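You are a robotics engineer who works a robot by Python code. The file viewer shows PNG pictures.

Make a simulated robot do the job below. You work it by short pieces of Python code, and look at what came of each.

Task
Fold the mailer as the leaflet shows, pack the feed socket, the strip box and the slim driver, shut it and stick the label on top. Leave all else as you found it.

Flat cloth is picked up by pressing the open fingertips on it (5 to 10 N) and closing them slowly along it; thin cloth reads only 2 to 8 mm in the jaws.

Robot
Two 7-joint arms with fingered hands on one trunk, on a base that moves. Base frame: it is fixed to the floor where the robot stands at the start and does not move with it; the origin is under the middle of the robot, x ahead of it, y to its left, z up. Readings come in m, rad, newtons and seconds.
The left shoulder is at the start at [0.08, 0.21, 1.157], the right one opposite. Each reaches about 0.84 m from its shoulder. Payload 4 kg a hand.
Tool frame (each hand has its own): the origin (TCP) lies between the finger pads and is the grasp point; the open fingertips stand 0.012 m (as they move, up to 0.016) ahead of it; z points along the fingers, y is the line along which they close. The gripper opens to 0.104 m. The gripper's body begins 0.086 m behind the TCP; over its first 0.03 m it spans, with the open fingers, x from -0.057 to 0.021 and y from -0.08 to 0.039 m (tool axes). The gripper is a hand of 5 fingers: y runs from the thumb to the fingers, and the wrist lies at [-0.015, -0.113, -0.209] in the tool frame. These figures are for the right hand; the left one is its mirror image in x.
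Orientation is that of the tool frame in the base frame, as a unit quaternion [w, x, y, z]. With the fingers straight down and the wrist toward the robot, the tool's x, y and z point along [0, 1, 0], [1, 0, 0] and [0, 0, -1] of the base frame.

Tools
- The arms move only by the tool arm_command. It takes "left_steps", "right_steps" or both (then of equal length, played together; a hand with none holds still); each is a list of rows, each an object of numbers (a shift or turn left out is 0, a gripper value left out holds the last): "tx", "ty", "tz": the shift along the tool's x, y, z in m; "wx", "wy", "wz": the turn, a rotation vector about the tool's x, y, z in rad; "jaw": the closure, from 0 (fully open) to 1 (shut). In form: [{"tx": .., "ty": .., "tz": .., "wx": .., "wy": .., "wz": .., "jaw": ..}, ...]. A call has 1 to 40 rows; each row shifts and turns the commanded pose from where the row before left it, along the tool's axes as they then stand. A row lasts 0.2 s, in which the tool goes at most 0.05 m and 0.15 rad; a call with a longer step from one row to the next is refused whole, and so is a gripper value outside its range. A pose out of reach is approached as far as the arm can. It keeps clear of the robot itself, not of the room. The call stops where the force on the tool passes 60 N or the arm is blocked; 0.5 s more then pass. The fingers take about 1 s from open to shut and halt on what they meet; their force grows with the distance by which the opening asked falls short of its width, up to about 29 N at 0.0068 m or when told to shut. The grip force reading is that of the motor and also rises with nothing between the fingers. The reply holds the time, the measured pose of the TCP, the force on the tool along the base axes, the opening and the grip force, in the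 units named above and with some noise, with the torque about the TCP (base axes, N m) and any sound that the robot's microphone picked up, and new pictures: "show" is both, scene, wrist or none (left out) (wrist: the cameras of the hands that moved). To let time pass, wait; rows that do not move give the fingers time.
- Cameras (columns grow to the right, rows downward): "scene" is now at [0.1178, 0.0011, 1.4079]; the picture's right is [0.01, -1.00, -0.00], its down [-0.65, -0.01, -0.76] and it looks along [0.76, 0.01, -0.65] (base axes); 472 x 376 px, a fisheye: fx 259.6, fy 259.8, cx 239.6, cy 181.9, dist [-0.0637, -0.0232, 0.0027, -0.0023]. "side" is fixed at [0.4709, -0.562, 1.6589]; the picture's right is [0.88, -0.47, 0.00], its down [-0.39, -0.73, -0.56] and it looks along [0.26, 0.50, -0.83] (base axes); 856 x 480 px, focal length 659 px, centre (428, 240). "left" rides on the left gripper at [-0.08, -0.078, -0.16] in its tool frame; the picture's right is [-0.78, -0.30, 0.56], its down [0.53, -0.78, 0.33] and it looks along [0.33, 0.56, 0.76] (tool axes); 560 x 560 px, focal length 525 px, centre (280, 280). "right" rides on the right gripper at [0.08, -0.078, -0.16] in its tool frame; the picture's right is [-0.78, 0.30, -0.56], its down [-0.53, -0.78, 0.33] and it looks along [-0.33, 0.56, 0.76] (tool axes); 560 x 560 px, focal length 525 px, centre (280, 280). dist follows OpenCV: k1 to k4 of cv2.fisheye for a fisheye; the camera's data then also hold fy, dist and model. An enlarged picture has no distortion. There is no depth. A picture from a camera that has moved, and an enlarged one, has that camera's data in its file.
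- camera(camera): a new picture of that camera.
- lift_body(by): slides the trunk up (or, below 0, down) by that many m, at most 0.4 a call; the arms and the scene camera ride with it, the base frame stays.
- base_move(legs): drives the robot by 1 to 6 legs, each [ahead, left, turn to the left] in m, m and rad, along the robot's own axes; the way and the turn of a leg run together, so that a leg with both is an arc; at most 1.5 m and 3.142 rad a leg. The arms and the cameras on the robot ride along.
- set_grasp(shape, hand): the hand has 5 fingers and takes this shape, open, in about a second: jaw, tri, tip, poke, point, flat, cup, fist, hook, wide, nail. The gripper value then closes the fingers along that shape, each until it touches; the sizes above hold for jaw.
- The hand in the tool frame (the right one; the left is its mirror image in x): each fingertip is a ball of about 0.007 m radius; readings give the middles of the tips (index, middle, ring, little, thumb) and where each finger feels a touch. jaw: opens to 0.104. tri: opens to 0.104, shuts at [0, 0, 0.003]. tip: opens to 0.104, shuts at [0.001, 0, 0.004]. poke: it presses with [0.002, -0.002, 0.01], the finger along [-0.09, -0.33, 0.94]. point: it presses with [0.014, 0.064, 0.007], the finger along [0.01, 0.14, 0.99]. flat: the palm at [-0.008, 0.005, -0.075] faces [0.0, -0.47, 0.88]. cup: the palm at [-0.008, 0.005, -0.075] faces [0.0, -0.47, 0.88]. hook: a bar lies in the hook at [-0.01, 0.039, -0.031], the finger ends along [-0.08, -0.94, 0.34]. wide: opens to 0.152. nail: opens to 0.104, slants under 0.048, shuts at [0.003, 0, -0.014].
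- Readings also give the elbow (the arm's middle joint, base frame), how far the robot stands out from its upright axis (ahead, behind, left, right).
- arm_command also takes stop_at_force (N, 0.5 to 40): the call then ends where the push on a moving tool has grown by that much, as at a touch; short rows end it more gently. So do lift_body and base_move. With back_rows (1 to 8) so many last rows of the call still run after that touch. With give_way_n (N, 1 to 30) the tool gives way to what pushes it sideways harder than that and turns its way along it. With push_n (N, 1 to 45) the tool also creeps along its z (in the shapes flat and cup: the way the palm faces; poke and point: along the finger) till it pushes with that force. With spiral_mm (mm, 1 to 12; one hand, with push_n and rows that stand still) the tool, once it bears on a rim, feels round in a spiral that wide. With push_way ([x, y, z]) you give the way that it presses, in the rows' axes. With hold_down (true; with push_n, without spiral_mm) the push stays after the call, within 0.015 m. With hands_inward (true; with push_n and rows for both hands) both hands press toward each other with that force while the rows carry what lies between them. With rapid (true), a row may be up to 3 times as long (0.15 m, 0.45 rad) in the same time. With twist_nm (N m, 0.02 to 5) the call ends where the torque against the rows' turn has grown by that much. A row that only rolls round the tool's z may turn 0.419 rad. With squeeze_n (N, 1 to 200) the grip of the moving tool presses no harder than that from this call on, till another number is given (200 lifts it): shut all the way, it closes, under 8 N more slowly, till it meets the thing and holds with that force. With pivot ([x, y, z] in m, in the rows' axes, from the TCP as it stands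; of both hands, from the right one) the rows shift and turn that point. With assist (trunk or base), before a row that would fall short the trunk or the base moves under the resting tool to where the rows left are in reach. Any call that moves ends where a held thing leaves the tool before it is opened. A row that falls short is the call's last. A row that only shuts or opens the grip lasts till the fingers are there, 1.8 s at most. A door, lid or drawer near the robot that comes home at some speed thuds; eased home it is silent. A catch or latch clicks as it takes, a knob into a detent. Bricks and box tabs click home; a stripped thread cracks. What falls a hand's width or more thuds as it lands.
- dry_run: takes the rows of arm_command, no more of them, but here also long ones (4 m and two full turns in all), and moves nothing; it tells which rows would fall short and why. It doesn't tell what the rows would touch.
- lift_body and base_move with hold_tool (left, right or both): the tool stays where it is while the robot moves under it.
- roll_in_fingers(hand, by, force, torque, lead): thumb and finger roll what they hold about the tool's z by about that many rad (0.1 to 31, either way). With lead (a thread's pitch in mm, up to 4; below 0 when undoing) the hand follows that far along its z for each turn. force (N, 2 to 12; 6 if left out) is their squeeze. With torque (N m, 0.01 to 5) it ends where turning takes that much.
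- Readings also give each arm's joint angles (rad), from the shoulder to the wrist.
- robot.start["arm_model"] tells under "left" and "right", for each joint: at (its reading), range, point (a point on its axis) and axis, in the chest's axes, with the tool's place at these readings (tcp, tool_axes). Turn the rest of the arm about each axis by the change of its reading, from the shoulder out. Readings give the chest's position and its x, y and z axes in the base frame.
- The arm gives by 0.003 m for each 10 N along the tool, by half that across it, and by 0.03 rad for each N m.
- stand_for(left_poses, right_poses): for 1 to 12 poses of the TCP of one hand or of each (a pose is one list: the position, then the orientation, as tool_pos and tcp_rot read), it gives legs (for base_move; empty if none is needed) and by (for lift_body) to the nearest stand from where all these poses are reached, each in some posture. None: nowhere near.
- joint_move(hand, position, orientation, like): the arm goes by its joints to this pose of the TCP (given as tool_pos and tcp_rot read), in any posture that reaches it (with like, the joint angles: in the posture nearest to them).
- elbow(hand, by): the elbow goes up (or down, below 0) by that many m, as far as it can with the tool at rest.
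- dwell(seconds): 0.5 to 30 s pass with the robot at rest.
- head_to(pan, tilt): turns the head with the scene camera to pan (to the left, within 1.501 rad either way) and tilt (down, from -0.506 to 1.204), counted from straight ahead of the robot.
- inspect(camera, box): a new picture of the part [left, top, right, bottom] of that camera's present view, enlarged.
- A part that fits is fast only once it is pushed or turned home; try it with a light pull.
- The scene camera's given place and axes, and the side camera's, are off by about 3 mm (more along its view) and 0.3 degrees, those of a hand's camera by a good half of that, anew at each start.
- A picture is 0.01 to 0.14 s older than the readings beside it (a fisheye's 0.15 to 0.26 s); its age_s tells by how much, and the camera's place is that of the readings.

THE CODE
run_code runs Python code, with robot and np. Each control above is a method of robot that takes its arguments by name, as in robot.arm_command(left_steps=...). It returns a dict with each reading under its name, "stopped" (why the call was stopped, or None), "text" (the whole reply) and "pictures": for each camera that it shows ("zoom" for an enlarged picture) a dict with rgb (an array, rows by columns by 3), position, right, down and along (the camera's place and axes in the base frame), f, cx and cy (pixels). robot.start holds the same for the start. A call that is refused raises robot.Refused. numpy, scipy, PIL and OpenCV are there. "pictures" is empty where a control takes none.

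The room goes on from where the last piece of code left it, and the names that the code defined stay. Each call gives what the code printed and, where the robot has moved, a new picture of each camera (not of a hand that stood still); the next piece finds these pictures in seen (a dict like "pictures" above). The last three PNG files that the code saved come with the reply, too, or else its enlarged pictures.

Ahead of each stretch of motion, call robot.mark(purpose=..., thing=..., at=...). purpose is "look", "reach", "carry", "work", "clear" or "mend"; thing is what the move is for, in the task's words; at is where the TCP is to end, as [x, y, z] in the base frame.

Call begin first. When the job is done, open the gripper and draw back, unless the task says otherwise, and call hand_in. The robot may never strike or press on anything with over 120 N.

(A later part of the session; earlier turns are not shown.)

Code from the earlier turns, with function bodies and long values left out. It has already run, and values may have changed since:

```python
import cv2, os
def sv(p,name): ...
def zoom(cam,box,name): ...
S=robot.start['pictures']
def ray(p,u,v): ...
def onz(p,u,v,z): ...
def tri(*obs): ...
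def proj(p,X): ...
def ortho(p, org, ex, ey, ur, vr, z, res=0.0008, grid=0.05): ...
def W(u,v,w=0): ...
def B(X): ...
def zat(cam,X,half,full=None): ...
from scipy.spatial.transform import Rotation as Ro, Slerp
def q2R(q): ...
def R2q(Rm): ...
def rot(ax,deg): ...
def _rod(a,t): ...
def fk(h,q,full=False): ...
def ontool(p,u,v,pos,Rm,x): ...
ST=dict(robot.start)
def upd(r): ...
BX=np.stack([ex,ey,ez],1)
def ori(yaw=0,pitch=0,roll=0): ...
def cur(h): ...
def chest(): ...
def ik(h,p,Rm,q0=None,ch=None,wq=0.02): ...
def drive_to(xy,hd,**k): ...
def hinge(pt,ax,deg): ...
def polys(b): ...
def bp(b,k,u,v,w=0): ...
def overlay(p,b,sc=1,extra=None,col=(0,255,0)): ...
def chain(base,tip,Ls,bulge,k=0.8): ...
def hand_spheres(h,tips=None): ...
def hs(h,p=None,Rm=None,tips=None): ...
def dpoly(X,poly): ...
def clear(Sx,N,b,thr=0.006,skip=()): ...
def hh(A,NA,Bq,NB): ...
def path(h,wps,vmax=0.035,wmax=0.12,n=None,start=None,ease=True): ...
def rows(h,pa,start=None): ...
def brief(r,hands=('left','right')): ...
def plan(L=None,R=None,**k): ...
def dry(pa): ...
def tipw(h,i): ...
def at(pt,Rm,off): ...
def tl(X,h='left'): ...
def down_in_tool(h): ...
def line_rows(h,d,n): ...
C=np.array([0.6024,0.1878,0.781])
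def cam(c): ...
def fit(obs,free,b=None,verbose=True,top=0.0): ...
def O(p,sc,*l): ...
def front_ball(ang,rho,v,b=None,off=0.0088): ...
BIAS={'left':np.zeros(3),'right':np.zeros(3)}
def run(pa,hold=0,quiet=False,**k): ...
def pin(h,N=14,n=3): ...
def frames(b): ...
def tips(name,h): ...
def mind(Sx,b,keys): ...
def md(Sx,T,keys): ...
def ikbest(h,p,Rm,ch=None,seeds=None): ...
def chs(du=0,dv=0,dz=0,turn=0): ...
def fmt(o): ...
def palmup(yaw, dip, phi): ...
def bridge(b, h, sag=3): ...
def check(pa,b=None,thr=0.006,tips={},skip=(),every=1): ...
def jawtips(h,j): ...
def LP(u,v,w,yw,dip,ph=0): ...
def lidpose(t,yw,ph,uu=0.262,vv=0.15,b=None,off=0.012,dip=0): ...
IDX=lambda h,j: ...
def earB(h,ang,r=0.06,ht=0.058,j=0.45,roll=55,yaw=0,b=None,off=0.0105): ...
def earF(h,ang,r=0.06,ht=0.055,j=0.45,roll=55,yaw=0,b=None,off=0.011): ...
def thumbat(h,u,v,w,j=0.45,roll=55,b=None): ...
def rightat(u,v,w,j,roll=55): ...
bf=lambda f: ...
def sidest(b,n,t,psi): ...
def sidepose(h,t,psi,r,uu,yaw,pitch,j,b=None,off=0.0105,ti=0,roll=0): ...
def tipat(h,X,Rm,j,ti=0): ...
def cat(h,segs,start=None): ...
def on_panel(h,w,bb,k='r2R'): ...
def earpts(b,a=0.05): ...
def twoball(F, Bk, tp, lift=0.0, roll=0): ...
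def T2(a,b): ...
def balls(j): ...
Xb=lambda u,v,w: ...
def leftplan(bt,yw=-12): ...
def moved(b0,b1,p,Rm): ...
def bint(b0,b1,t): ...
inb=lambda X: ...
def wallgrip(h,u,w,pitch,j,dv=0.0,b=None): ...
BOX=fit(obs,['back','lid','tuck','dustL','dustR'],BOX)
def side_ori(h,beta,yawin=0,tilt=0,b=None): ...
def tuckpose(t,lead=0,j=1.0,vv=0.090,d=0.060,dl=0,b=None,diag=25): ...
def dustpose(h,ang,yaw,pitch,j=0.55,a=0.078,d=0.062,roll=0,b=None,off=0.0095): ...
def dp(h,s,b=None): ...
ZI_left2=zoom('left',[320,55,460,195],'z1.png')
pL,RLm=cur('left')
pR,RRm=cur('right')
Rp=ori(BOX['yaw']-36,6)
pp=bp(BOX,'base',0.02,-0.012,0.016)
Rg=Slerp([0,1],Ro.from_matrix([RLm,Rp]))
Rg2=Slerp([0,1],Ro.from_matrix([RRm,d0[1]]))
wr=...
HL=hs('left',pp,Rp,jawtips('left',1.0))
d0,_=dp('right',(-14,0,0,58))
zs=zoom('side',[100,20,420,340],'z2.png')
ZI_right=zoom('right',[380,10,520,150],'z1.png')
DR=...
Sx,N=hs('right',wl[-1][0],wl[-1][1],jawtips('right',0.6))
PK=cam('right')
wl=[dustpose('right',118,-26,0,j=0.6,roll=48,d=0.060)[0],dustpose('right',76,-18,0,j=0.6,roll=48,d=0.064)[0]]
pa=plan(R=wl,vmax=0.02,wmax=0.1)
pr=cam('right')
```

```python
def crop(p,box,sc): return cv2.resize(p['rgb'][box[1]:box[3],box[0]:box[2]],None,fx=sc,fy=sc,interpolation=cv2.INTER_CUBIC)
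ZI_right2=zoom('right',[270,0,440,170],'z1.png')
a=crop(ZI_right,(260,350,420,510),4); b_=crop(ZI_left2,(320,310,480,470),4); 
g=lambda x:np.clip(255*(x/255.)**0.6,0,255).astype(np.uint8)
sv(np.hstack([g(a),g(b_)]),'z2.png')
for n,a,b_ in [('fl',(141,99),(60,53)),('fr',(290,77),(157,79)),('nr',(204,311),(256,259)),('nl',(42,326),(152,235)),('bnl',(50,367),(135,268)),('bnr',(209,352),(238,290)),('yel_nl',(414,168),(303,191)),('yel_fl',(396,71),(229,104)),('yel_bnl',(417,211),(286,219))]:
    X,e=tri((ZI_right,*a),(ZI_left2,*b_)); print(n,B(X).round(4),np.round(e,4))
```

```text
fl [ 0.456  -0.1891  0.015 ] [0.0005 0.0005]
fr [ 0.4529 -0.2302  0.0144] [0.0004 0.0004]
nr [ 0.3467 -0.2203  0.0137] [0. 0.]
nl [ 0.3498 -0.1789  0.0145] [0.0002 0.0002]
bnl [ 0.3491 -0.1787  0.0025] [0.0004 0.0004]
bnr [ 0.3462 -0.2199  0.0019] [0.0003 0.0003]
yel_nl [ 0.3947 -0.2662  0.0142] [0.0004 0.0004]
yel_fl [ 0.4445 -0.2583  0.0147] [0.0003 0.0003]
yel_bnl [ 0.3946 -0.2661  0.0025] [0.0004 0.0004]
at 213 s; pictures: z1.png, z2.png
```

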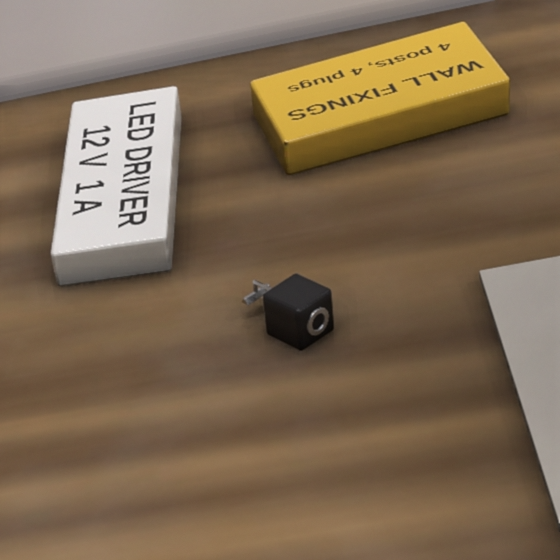

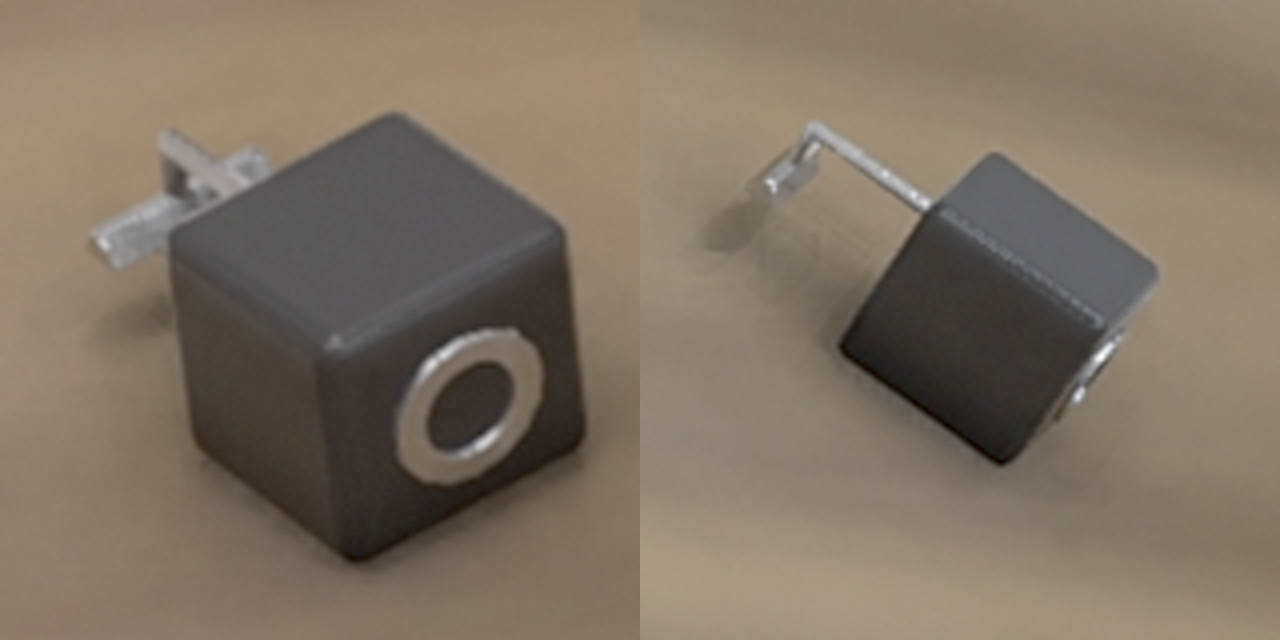

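```python
SK={}
for n,a,b_ in [('far',(393,110),(357,152)),('right',(565,225),(520,272)),('near',(330,345),(462,325)),('left',(170,235),(290,208)),('bnear',(357,562),(363,465)),('bleft',(195,445),(200,348)),('pin',(168,131),(175,123))]:
    X,e=tri((ZI_right,260+a[0]/4,350+a[1]/4),(ZI_left2,320+b_[0]/4,310+b_[1]/4)); SK[n]=B(X); print(n,B(X).round(4),np.round(e,4))
ZS_pr=zoom('side',[420,280,660,480],'z1.png'); ZC_pr=zoom('scene',[335,195,425,275],'z2.png'); sv(cv2.resize(ZC_pr['rgb'],None,fx=2,fy=2,interpolation=cv2.INTER_CUBIC),'z2.png'); sv(cv2.resize(ZS_pr['rgb'],None,fx=2,fy=2,interpolation=cv2.INTER_CUBIC),'z1.png')
ZC_lf=zoom('scene',[310,120,440,230],'z3.png')
```

```text
far [ 0.3048 -0.2607  0.0165] [0.0004 0.0004]
right [ 0.2918 -0.2709  0.0162] [0.0006 0.0006]
near [ 0.2832 -0.2592  0.0163] [0.0005 0.0005]
left [ 0.2967 -0.2492  0.0158] [0.0004 0.0004]
bnear [ 0.2831 -0.2592  0.0017] [0.0004 0.0004]
bleft [ 0.296  -0.2491  0.0018] [0.0003 0.0003]
pin [ 0.311  -0.2473  0.0128] [0.0005 0.0005]
at 213 s; pictures: z2.png, z1.png, z3.png
```

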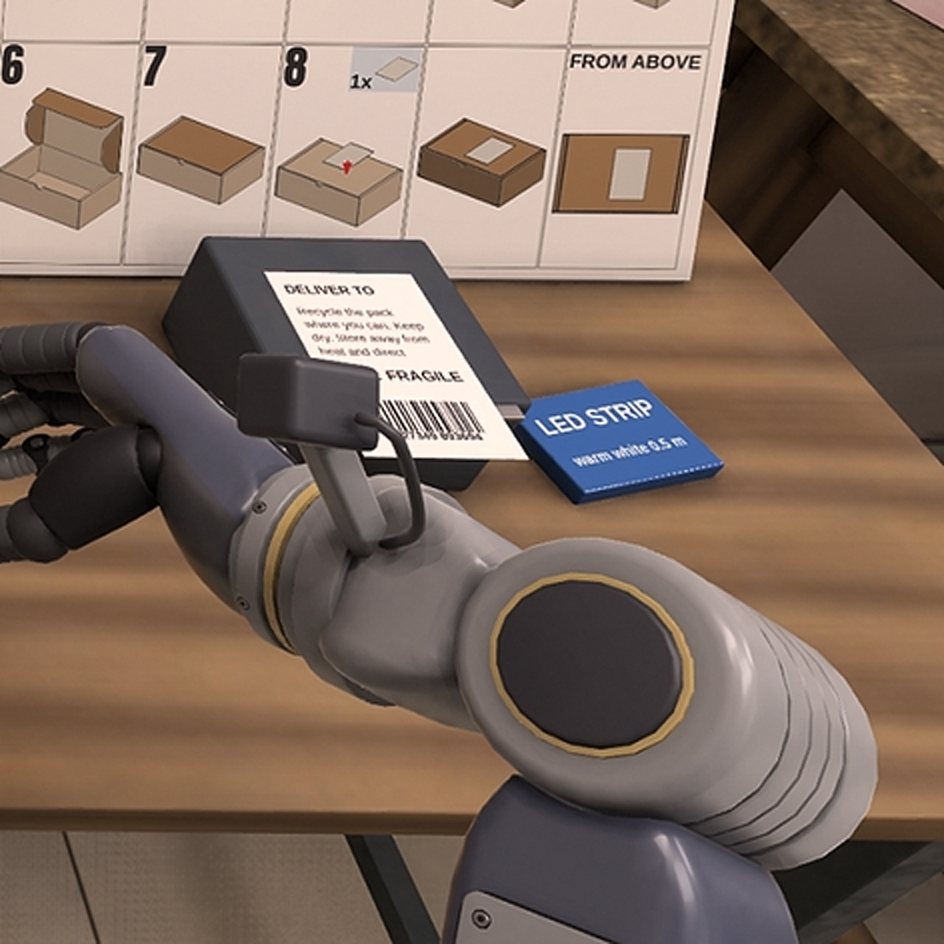

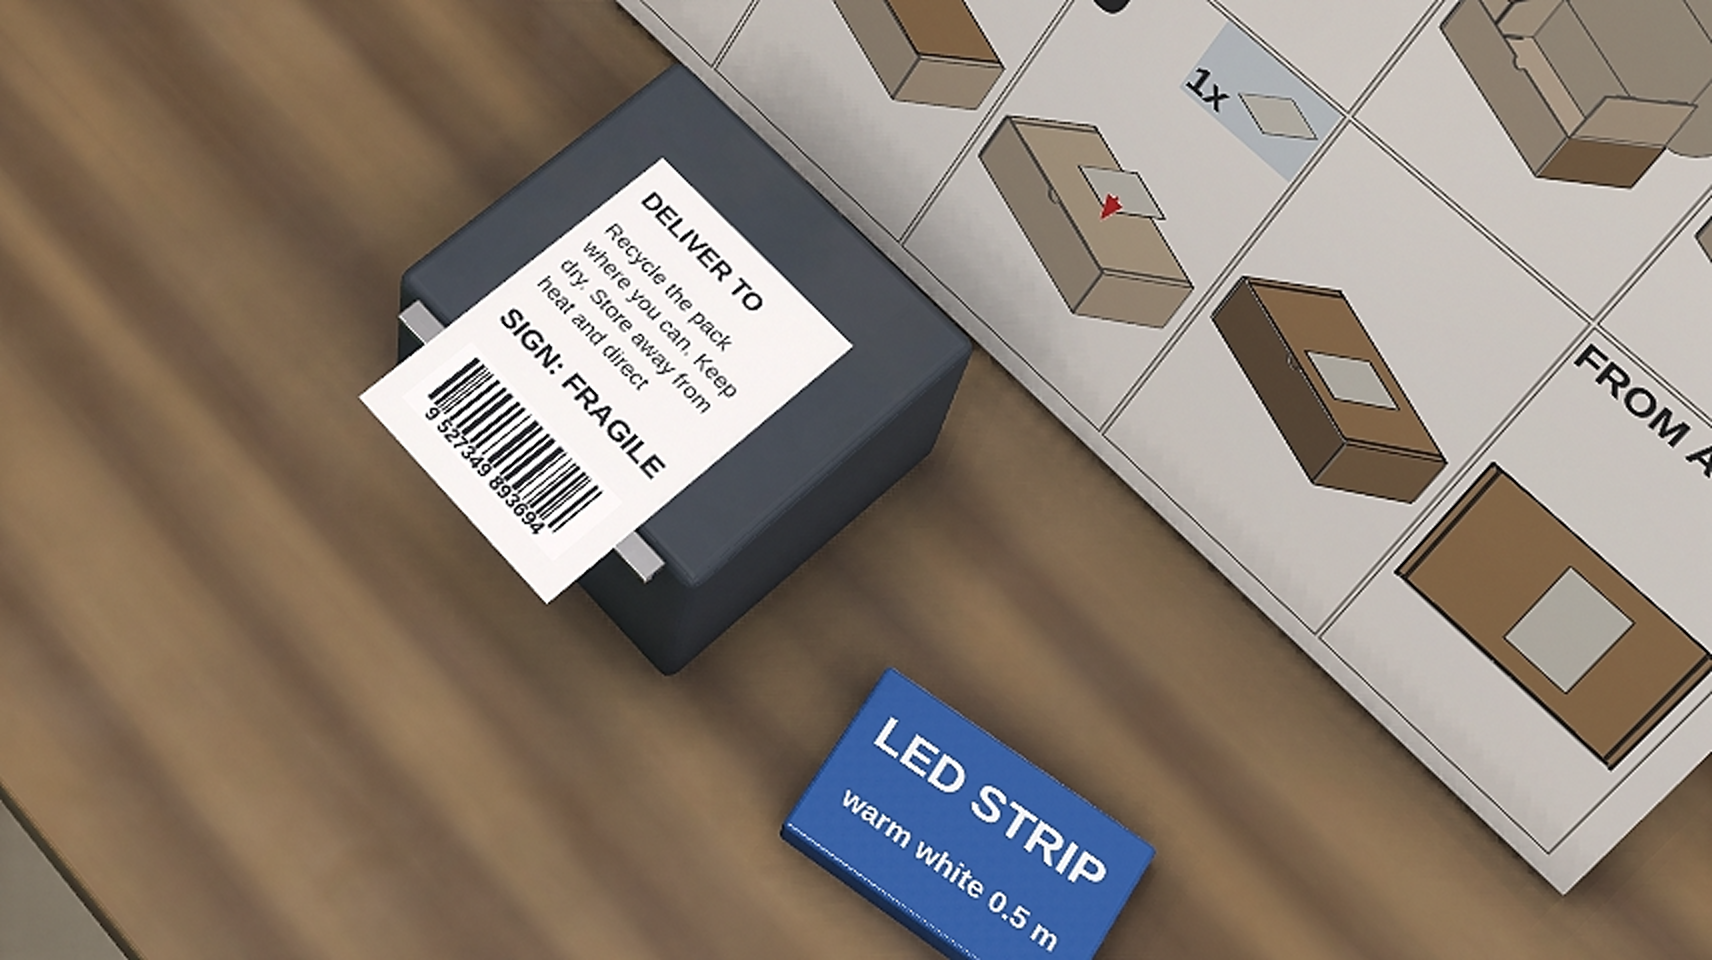

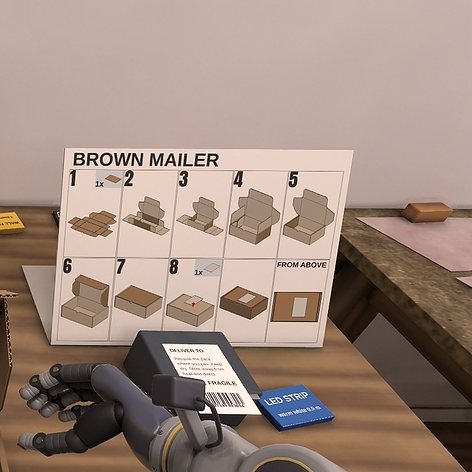

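```python
G={}
for n,a,b_ in [('st_fr',(1155,851),(640,380)),('st_nl',(788,825),(584,494)),('lb_fl',(662,157),(264,271)),('lb_fr',(853,346),(411,274)),('lb_nr',(546,603),(529,459)),('pr_fl',(678,63),(205,237)),('pr_fr',(972,350),(423,239)),('pr_nr',(695,587),(530,403))]:
    X,e=tri((ZS_pr,a[0]/2,a[1]/2),(ZC_pr,b_[0]/2,b_[1]/2)); G[n]=B(X); print(n,B(X).round(4),np.round(e,4))
zt=G['st_fr'][2]/2+G['st_nl'][2]/2
for n,pp_,a,z in [('st_fl',ZS_pr,(890,668),zt),('st_nr',ZC_pr,(724,461),zt),('lb_nl',ZS_pr,(359,397),G['lb_nr'][2]),('pr_nl',ZS_pr,(402,275),G['pr_nr'][2])]:
    G[n]=B(onz(pp_,a[0]/2,a[1]/2,C[2]+z)); print(n,G[n].round(4))
ps=cam('side')
for n,a,b_ in [('lf_tl',(562,93),(65,148)),('lf_bl',(470,260),(51,345)),('lf_tr',(855,304),(353,150)),('lf_br',(688,466),(323,347))]:
    X,e=tri((ps,*a),(ZC_lf,*b_)); G[n]=B(X); print(n,B(X).round(4),np.round(e,4))
G['foot']=B(onz(ZC_lf,21,266,C[2]+0.002)); print(G['foot'])
print(B(np.r_[ST['robot x, y, heading'][:2],0]),ST['robot x, y, heading'],ST['trunk travel left (down, up)'])
pc=cam('scene'); sv(cv2.resize(pc['rgb'],None,fx=2,fy=2,interpolation=cv2.INTER_CUBIC),'z2.png'); sv(cv2.resize(S['scene']['rgb'],None,fx=2,fy=2,interpolation=cv2.INTER_CUBIC),'z1.png'); sv(S['side'],'z3.png')
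```

```text
st_fr [ 0.0377 -0.6623  0.0102] [0.0014 0.0014]
st_nl [-0.0323 -0.5925  0.0079] [0.0017 0.0017]
lb_fl [ 0.0562 -0.444   0.0744] [0.0009 0.0009]
lb_fr [ 0.0551 -0.5203  0.0744] [0.0011 0.0011]
lb_nr [-0.0589 -0.5188  0.0746] [0.0012 0.0012]
pr_fl [ 0.0823 -0.4241  0.072 ] [0.0009 0.0009]
pr_fr [ 0.0814 -0.5415  0.0717] [0.0001 0.0001]
pr_nr [-0.0246 -0.5402  0.0709] [0.0008 0.0008]
st_fl [ 0.0219 -0.5799  0.0091]
st_nr [-0.0144 -0.6754  0.0091]
lb_nl [-0.0568 -0.4427  0.0746]
pr_nl [-0.0225 -0.4217  0.0709]
lf_tl [ 0.2664 -0.3224  0.263 ] [0.0001 0.0001]
lf_bl [ 0.1177 -0.3232  0.0008] [0.0014 0.0014]
lf_tr [ 0.2662 -0.7419  0.2629] [0.0008 0.0008]
lf_br [ 0.1154 -0.742   0.0043] [0.0018 0.0018]
[ 0.3034 -0.3196  0.002 ]
[-0.5968 -0.0028 -0.781 ] [0.021, 0.0531, 0.219] [-0.582, 0.258]
at 213 s; pictures: z2.png, z1.png, z3.png
```

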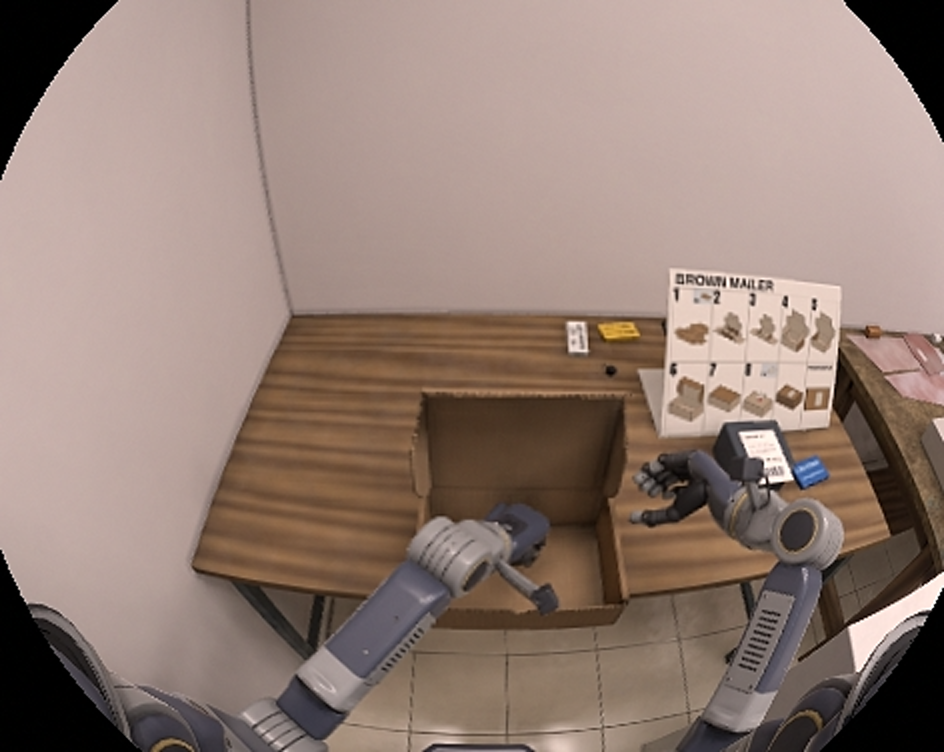

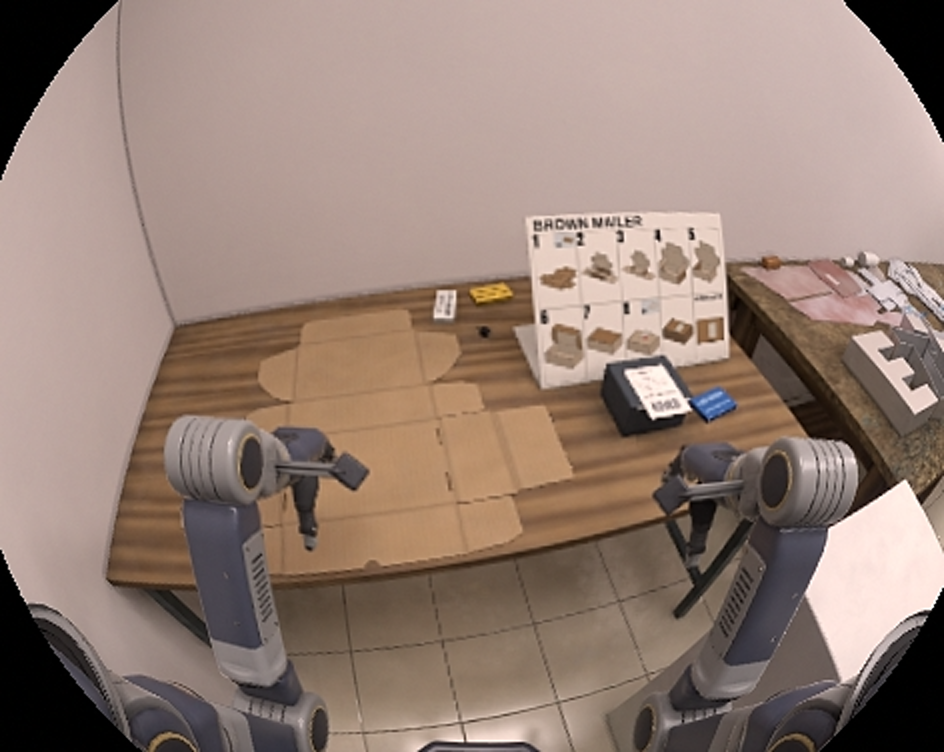

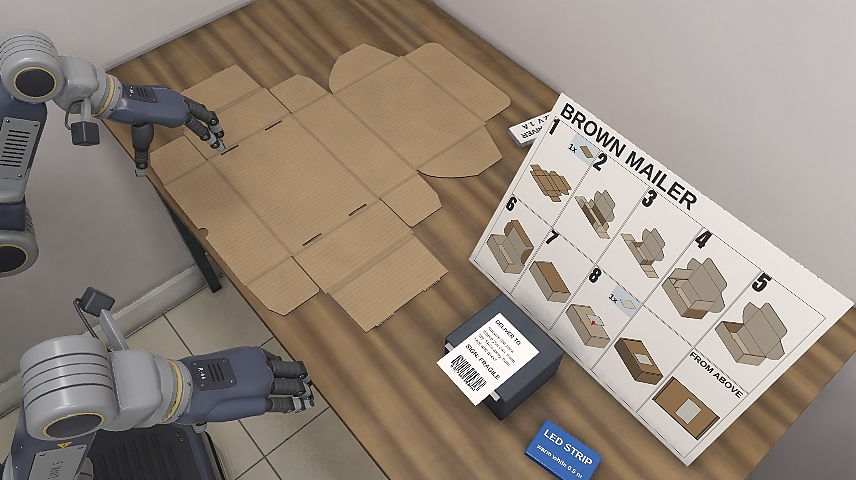

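```python
for py in (150,200,250,300,350,400): print(py,B(onz(ps,0,py,C[2])).round(3),B(onz(ps,0,py,C[2]+0.25)).round(3))
cb=B(onz(S['scene'],306,355.5,0)); print('cabinet floor corner',cb)
o,d=ray(pc,423,313); ts=np.linspace(0.2,2,500); Xs=np.array([B(o+t*d) for t in ts]); i=np.linalg.norm(Xs[:,:2]-cb[:2],axis=1).argmin(); print('top',Xs[i])
def R2q(Rm): q=Ro.from_matrix(BX@Rm).as_quat(); return [float(q[3]),*map(float,q[:3])]
SOCK=np.array([0.294,-0.260,0.0]); DRV=np.array([0.4014,-0.2046,0]); STR=np.array([0.003,-0.6275,0])
dd=np.array([np.cos(np.radians(-5.4)),np.sin(np.radians(-5.4)),0])
Rs=ori(-53.5,0,0); Rd=ori(-95.4,0,10); Rt=ori(13.5,0,0); print(Rd.round(2))
PS=(SOCK+[0,0,0.012],Rs,0.7); PD=(DRV-0.014*dd+[0,0,0.012],Rd,0.45); PT=(STR+[0,0,0.012],Rt,0.3)
print(robot.stand_for(right_poses=[[*map(float,W(*x[0])),*R2q(x[1])] for x in (PS,PD,PT)])['text'])
bt=dict(BOX,u=0.127,v=0.10,dustR=99)
for du,dz in [(0.27,0),(0.297,0),(0.297,-0.05),(0.32,0)]:
    ch=chs(du,0,dz); print(du,dz)
    for n,x in [('sock',PS),('drv',PD),('strip',PT),('pl1',(bp(bt,'base',-0.04,-0.06,0.012),ori(50))),('pl2',(bp(bt,'base',0.0,-0.03,0.012),ori(0))),('pl3',(bp(bt,'base',0.02,0.045,0.012),ori(0)))]:
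        print('  ',n,fmt(ikbest('right',x[0],x[1],ch=ch)))
```

```text
150 [-0.356  0.391  0.   ] [-0.339  0.08   0.25 ]
200 [-0.398  0.279  0.   ] [-0.369 -0.     0.25 ]
250 [-0.436  0.179 -0.   ] [-0.395 -0.072  0.25 ]
300 [-0.47   0.089  0.   ] [-0.42  -0.136  0.25 ]
350 [-0.501  0.007  0.   ] [-0.442 -0.195  0.25 ]
400 [-0.529 -0.068  0.   ] [-0.462 -0.248  0.25 ]
cabinet floor corner [-0.3732 -0.4695 -0.781 ]
top [-0.3692 -0.4688  0.1482]
[[ 0.98 -0.09  0.17]
 [-0.09 -1.   -0.02]
 [ 0.17  0.   -0.98]]
legs: [[0.375, -0.075, 0.0], [0.0, 0.0, 0.262]]
by: -0.1
0.27 0
   sock [-0.06  0.66 -0.03  0.99 -0.54 -1.32  1.07] e=0.000/0.00 el=[-0.08 -0.2   0.18]
   drv [-0.19  1.19 -0.3   0.06 -0.39 -1.25  2.13] e=0.022/0.12 el=[ 0.02 -0.17  0.3 ]
   strip [ 1.24  0.71  0.04  0.91  0.62 -1.57 -1.49] e=0.000/0.00 el=[-0.19 -0.38  0.19]
   pl1 [-0.04  0.19 -0.55  1.66  0.28 -1.2  -0.28] e=0.000/0.00 el=[-0.21 -0.22  0.13]
   pl2 [-0.91  0.36  0.16  1.43 -0.49 -1.31  0.76] e=0.000/0.00 el=[-0.2  -0.14  0.14]
   pl3 [-0.73  0.6  -0.27  1.11 -0.38 -1.32  1.  ] e=0.000/0.00 el=[-0.13 -0.11  0.17]
0.297 0
   sock [-0.07  0.56 -0.01  1.13 -0.54 -1.36  1.04] e=0.000/0.00 el=[-0.08 -0.2   0.16]
   drv [-0.21  1.18 -0.3   0.06 -0.38 -1.32  2.13] e=0.010/0.06 el=[ 0.04 -0.16  0.3 ]
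   strip [ 1.29  0.68  0.05  0.95  0.61 -1.62 -1.53] e=0.000/0.00 el=[-0.17 -0.38  0.18]
   pl1 [-0.17  0.1  -0.43  1.74  0.22 -1.21 -0.28] e=0.000/0.00 el=[-0.21 -0.22  0.13]
   pl2 [-0.88  0.3   0.04  1.5  -0.49 -1.36  0.83] e=0.000/0.00 el=[-0.18 -0.16  0.13]
   pl3 [-0.75  0.54 -0.29  1.19 -0.4  -1.37  1.04] e=0.000/0.00 el=[-0.12 -0.12  0.16]
0.297 -0.05
   sock [-0.08  0.61 -0.01  1.24 -0.53 -1.48  0.96] e=0.000/0.00 el=[-0.07 -0.2   0.12]
   drv [-0.21  1.27 -0.3   0.06 -0.37 -1.42  2.08] e=0.003/0.02 el=[ 0.05 -0.16  0.27]
   strip [ 1.29  0.72  0.04  1.06  0.63 -1.74 -1.44] e=0.000/0.00 el=[-0.17 -0.39  0.14]
   pl1 [-0.06  0.19 -0.57  1.84  0.24 -1.37 -0.19] e=0.000/0.00 el=[-0.18 -0.22  0.08]
   pl2 [-0.95  0.36  0.13  1.6  -0.5  -1.49  0.73] e=0.000/0.00 el=[-0.17 -0.14  0.09]
   pl3 [-0.75  0.59 -0.28  1.29 -0.38 -1.51  0.97] e=0.000/0.00 el=[-0.11 -0.11  0.12]
0.32 0
   sock [-0.08  0.49 -0.01  1.25 -0.55 -1.39  1.02] e=0.000/0.00 el=[-0.08 -0.2   0.15]
   drv [-0.22  1.18 -0.31  0.06 -0.38 -1.37  2.14] e=0.001/0.00 el=[ 0.06 -0.16  0.29]
   strip [ 1.33  0.66  0.06  0.99  0.61 -1.66 -1.56] e=0.000/0.00 el=[-0.16 -0.38  0.18]
   pl1 [-0.24  0.03 -0.38  1.8   0.18 -1.21 -0.26] e=0.000/0.00 el=[-0.21 -0.22  0.13]
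   pl2 [-0.86  0.25 -0.05  1.56 -0.49 -1.4   0.89] e=0.000/0.00 el=[-0.16 -0.17  0.13]
   pl3 [-0.77  0.5  -0.32  1.26 -0.41 -1.42  1.07] e=0.000/0.00 el=[-0.1  -0.13  0.15]
at 213 s; pictures: scene, side
```

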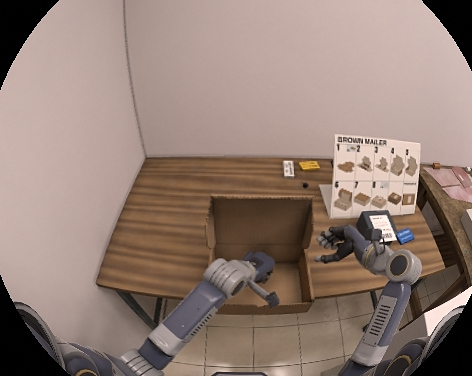

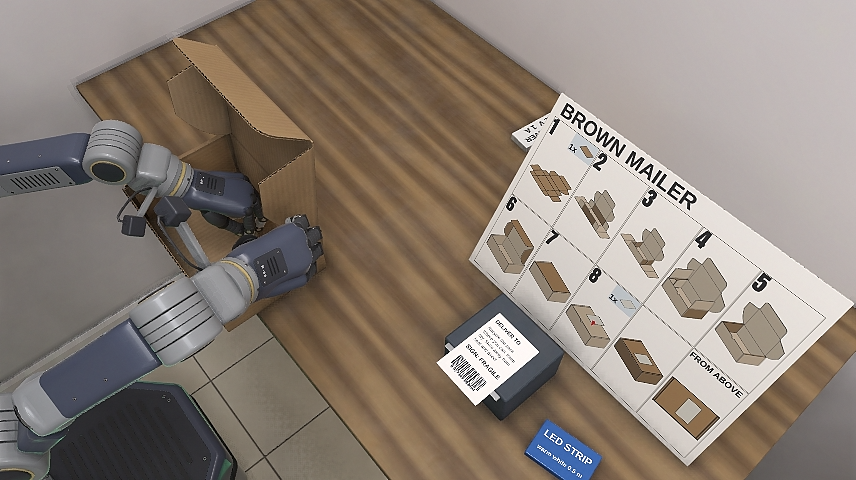

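```python
import inspect as _i
BOX['dustR']=99
ps=cam('side'); pc=cam('scene'); pr=cam('right')
sv(overlay(ps,BOX,2),'a.png'); sv(overlay(pc,BOX,2),'b.png'); sv(overlay(pr,BOX,1),'c.png')
```

```text
at 213 s; pictures: a.png, b.png, c.png
```

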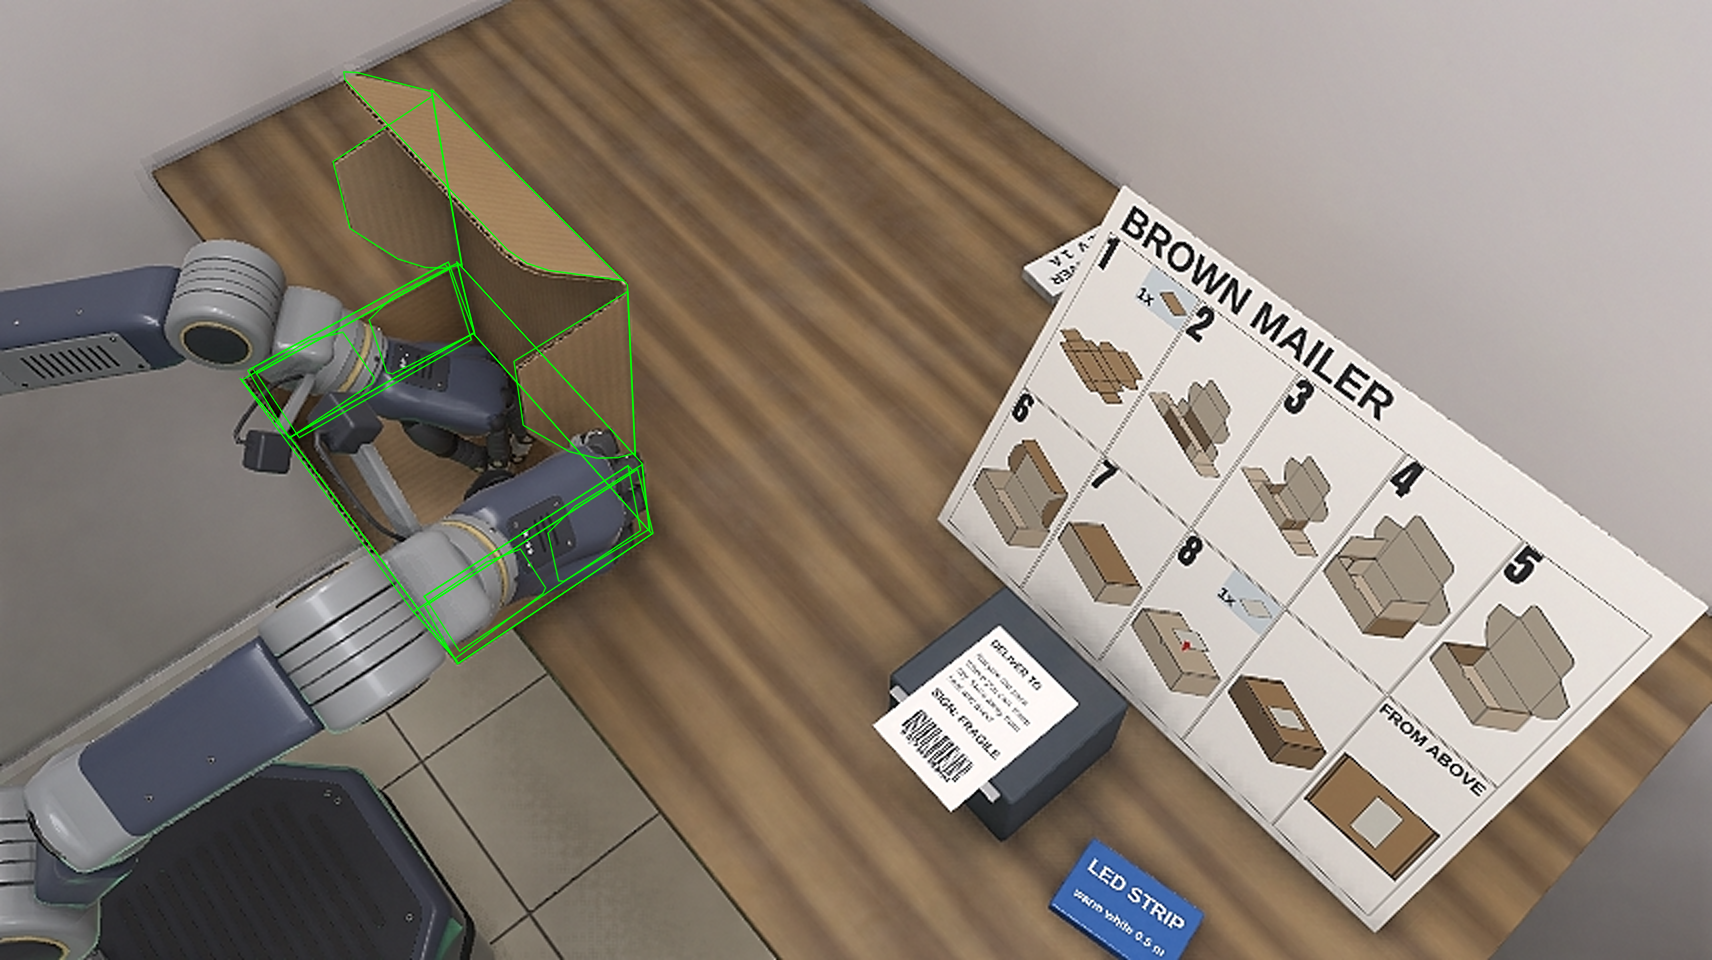

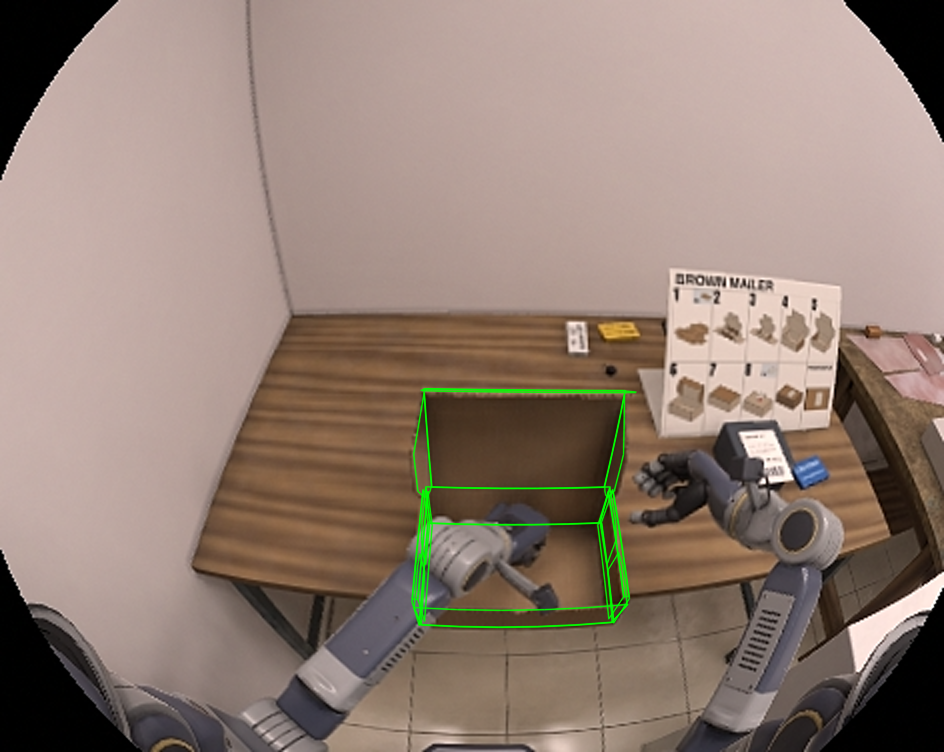

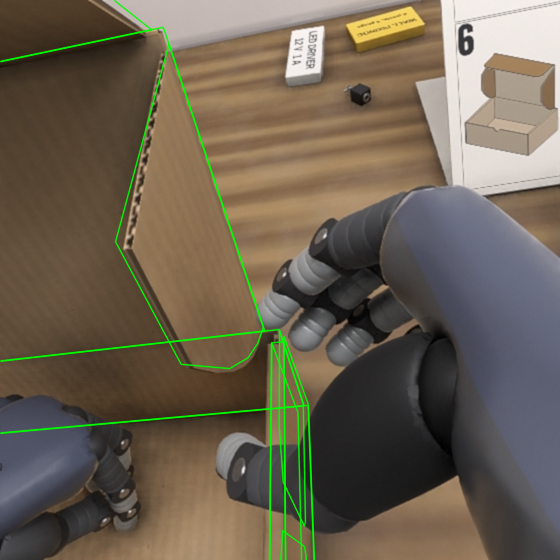

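```python
pL,RL=cur('left'); pR,RR=cur('right'); print(pL,RL.round(2)); print(pR,RR.round(2))
Sx,N=hs('left')
T=frames(BOX)
X=(Sx[:,:3]-T['back'][:3,3])@T['back'][:3,:3]
d=X[:,2]-Sx[:,3]
for i in np.argsort(d)[:10]: print(N[i],Sx[i].round(3),round(d[i],4),X[i].round(3))
print(ST['text'])
```

```text
[-0.1244 -0.0627  0.0114] [[ 0.6   0.8   0.1 ]
 [ 0.8  -0.59 -0.08]
 [ 0.    0.13 -0.99]]
[-0.1284 -0.1958  0.1684] [[ 0.21  0.95  0.23]
 [ 0.64 -0.31  0.7 ]
 [ 0.74 -0.   -0.67]]
lit1 [-0.08  -0.04   0.058  0.01 ] 0.0153 [0.141 0.012 0.025]
lit2 [-0.08  -0.04   0.058  0.009] 0.0158 [0.141 0.012 0.025]
lit2 [-0.082 -0.039  0.05   0.009] 0.0174 [0.133 0.013 0.026]
lit1 [-0.083 -0.038  0.068  0.01 ] 0.0181 [0.15  0.014 0.028]
lit2 [-0.084 -0.037  0.043  0.009] 0.019 [0.125 0.014 0.028]
lit2 [-0.086 -0.036  0.035  0.008] 0.0205 [0.117 0.015 0.029]
lit1 [-0.085 -0.036  0.077  0.01 ] 0.021 [0.159 0.016 0.031]
lit3 [-0.086 -0.036  0.035  0.008] 0.021 [0.117 0.015 0.029]
ring1 [-0.088 -0.056  0.05   0.01 ] 0.0226 [ 0.132 -0.004  0.032]
ring2 [-0.088 -0.056  0.05   0.009] 0.0231 [ 0.132 -0.004  0.032]
clock: 212.7
left_tool_pos: [0.495, 0.0991, 0.7924]
left_tcp_rot: [0.053, 0.836, 0.544, 0.035]
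left_wrist_force: [-2.1, -0.2, 26.4]
left_still pressing with: 26
left_wrist_torque: [-0.06, 0.01, 0.06]
left_gripper_width: 0.0
left_gripper_force: 29.0
left_shape: jaw
left_fingertips: [[-0.0066, -0.0017, 0.0025], [0.0131, 0.003, 0.0021], [0.0273, 0.0039, 0.0], [0.0435, 0.0058, -0.0119], [0.0014, 0.0078, -0.0027]]
left_touch: [-, [0.0076, 0.0028, 0.0042], -, -, -]
left_joint angles: [-0.084, 0.262, -0.567, 1.527, 0.124, -0.977, 0.028]
left_elbow: [0.1126, 0.2948, 0.9122]
right_tool_pos: [0.5205, -0.0315, 0.9494]
right_tcp_rot: [-0.273, 0.676, 0.616, 0.298]
right_wrist_force: [0.5, -0.8, -0.4]
right_wrist_torque: [-0.01, -0.01, 0.02]
right_gripper_width: 0.0416
right_gripper_force: 0.0
right_shape: jaw
right_fingertips: [[0.006, 0.0277, 0.0037], [-0.0111, 0.0266, 0.0039], [-0.0271, 0.0288, 0.0003], [-0.0436, 0.0316, -0.0114], [-0.0002, -0.0284, 0.0034]]
right_joint angles: [0.281, 0.093, 0.148, 2.025, 0.717, -1.405, 0.323]
right_elbow: [0.1519, -0.128, 0.9034]
right joints allow a turn about the tool's z of: [1.047, -3.491]
trunk travel left (down, up): [-0.582, 0.258]
robot x, y, heading: [0.021, 0.0531, 0.219]
stands out: [0.525, 0.27, 0.28, 0.371]
chest position: [0.0204, 0.0537, 1.2074]
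chest axes: [[0.9759, 0.2181, 0.0008], [-0.2181, 0.9759, 0.0001], [-0.0008, -0.0003, 1.0]]
head pan, tilt: [0.014, 0.7]
at 213 s; pictures: none, as the robot has not moved
```

```python
Rp=ori(-2.5,0,50)
wall_v=BOX['v']-0.137
Xi=np.array([BOX['u']+0.012+0.06,wall_v-0.007-0.008,0.06])
P1=tipat('right',Xi,Rp,0.0)
print('thumb',P1[0]+Rp@jawtips('right',0)[4],'idx',P1[0]+Rp@jawtips('right',0)[0])
Pm=(P1[0]+np.array([0,-0.018,0.055]),Rp,0.15)
L1=(pL+np.array([0.004,-0.008,0.014]),RL,1.0)
pa=plan(L=[L1],R=[Pm,P1],vmax=0.03)
check(pa,thr=0.012); dry(pa)
d1=np.array([0.05,0.16,0])
pb={'left':path('left',[(L1[0]+d1+np.array([0.006,0,0]),RL,1.0)],start=L1[:2],n=9),'right':path('right',[(P1[0]+d1,Rp,0.0)],start=P1[:2],n=9)}
pb['right']=[(p,R_,0.0) for p,R_,j in pb['right']]
dry({h:pa[h]+pb[h] for h in pa})
```

```text
thumb [-0.1934 -0.2026  0.056 ] idx [-0.0743 -0.2032  0.06  ]
0 ('l', [-0.124, -0.064, 0.013], ['base/th3:-1', 'table/th3:2']) ('r', [-0.13, -0.205, 0.159], []) palm-th3:112 
1 ('l', [-0.123, -0.065, 0.016], ['base/th3:2', 'table/th3:5']) ('r', [-0.132, -0.219, 0.139], []) palm-th3:121 
2 ('l', [-0.122, -0.067, 0.018], ['base/th3:5', 'table/th3:8']) ('r', [-0.134, -0.225, 0.117], []) palm-idx3:120 
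3 ('l', [-0.122, -0.068, 0.021], ['base/th3:8', 'table/th3:11']) ('r', [-0.134, -0.223, 0.094], []) idx1-idx3:115 
4 ('l', [-0.121, -0.07, 0.024], ['base/th3:11', 'back/lit1:12']) ('r', [-0.134, -0.214, 0.07], []) idx1-idx3:105 
5 ('l', [-0.12, -0.071, 0.025], ['base/th3:12', 'back/lit1:11']) ('r', [-0.134, -0.207, 0.057], ['sR/th3:10']) idx1-idx3:97 
dry: every row is in reach
left fingertips at the last pose, as now bent (base frame): [[0.495, 0.088, 0.788], [0.507, 0.103, 0.788], [0.513, 0.116, 0.79], [0.52, 0.13, 0.802], [0.506, 0.091, 0.793]]
right fingertips at the last pose, as now bent (base frame): [[0.544, -0.031, 0.84], [0.545, -0.042, 0.827], [0.549, -0.055, 0.818], [0.554, -0.074, 0.813], [0.489, -0.046, 0.837]]
dry: every row is in reach
left fingertips at the last pose, as now bent (base frame): [[0.513, 0.256, 0.789], [0.526, 0.272, 0.79], [0.532, 0.284, 0.792], [0.539, 0.298, 0.804], [0.525, 0.26, 0.794]]
right fingertips at the last pose, as now bent (base frame): [[0.558, 0.136, 0.84], [0.559, 0.125, 0.827], [0.563, 0.112, 0.817], [0.568, 0.093, 0.813], [0.503, 0.121, 0.836]]
at 213 s; pictures: scene, side
```

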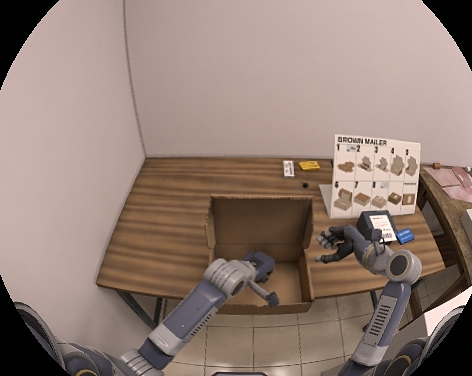

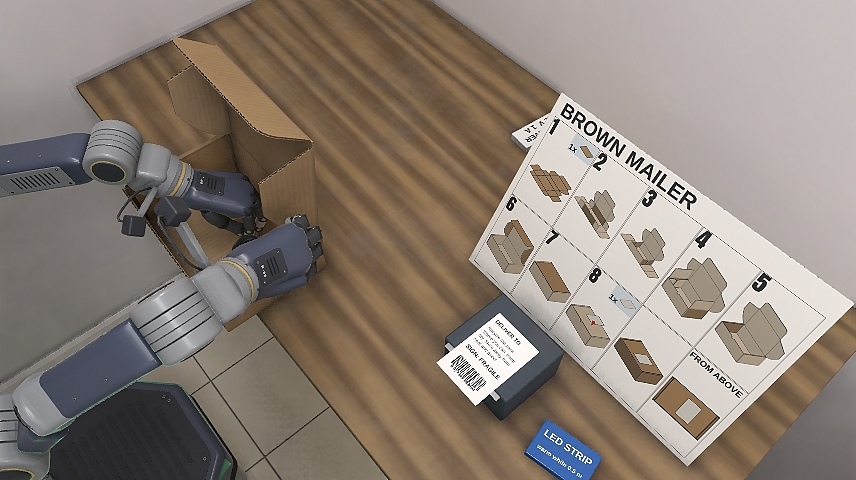

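```python
robot.mark(purpose='reach',thing='mailer',at=W(*P1[0]).tolist())
r=run(pa)
pb={'left':path('left',[(L1[0]+d1+np.array([0.008,-0.010,0]),RL,1.0)],n=9),'right':path('right',[(P1[0]+d1,Rp,0.0)],n=9)}
robot.mark(purpose='carry',thing='mailer',at=W(*(P1[0]+d1)).tolist())
r=run(pb)
print(ST['left_touch'],ST['right_touch'])
b=dict(BOX); b['u']+=0.047; b['v']+=0.151
ps=cam('side'); pc=cam('scene')
sv(overlay(ps,b,2),'a.png'); sv(overlay(pc,b,2),'b.png')
```

```text
t=215.0 stopped: None
  left [-0.1213 -0.0697  0.0186] F [-0.6  1.   0.6] w 0.0 g 29.1 q [-0.11  0.3  -0.57  1.52  0.12 -1.03  0.06]
  right [-0.1344 -0.2056  0.0569] F [-0.8 -0.1  0.7] w 0.0971 g 0.0 q [ 0.36  0.1   0.2   1.59  0.97 -1.42 -0.22]
   | left joints allow a turn about the tool's z of: [2.618, -2.967]
   | right joints allow a turn about the tool's z of: [1.571, -2.618]
t=218.0 stopped: None
  left [-0.0631  0.0785  0.0255] F [-0.1  0.3  0.4] w 0.0 g 29.1 q [ 0.22  0.29 -0.4   1.53  0.46 -1.09 -0.49]
  right [-0.0829 -0.046   0.0583] F [-0.6 -0.2 -0.4] w 0.0952 g 0.1 q [ 0.04  0.12 -0.05  1.57  0.79 -0.97  0.14]
   | left joints allow a turn about the tool's z of: [2.793, -3.316]
   | right joints allow a turn about the tool's z of: [3.142, -2.793]
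[None, [0.0076, 0.0028, 0.0042], None, None, None] [[0.0094, 0.0297, 0.0115], None, None, None, None]
at 218 s; pictures: scene, right, left, side, a.png, b.png
```

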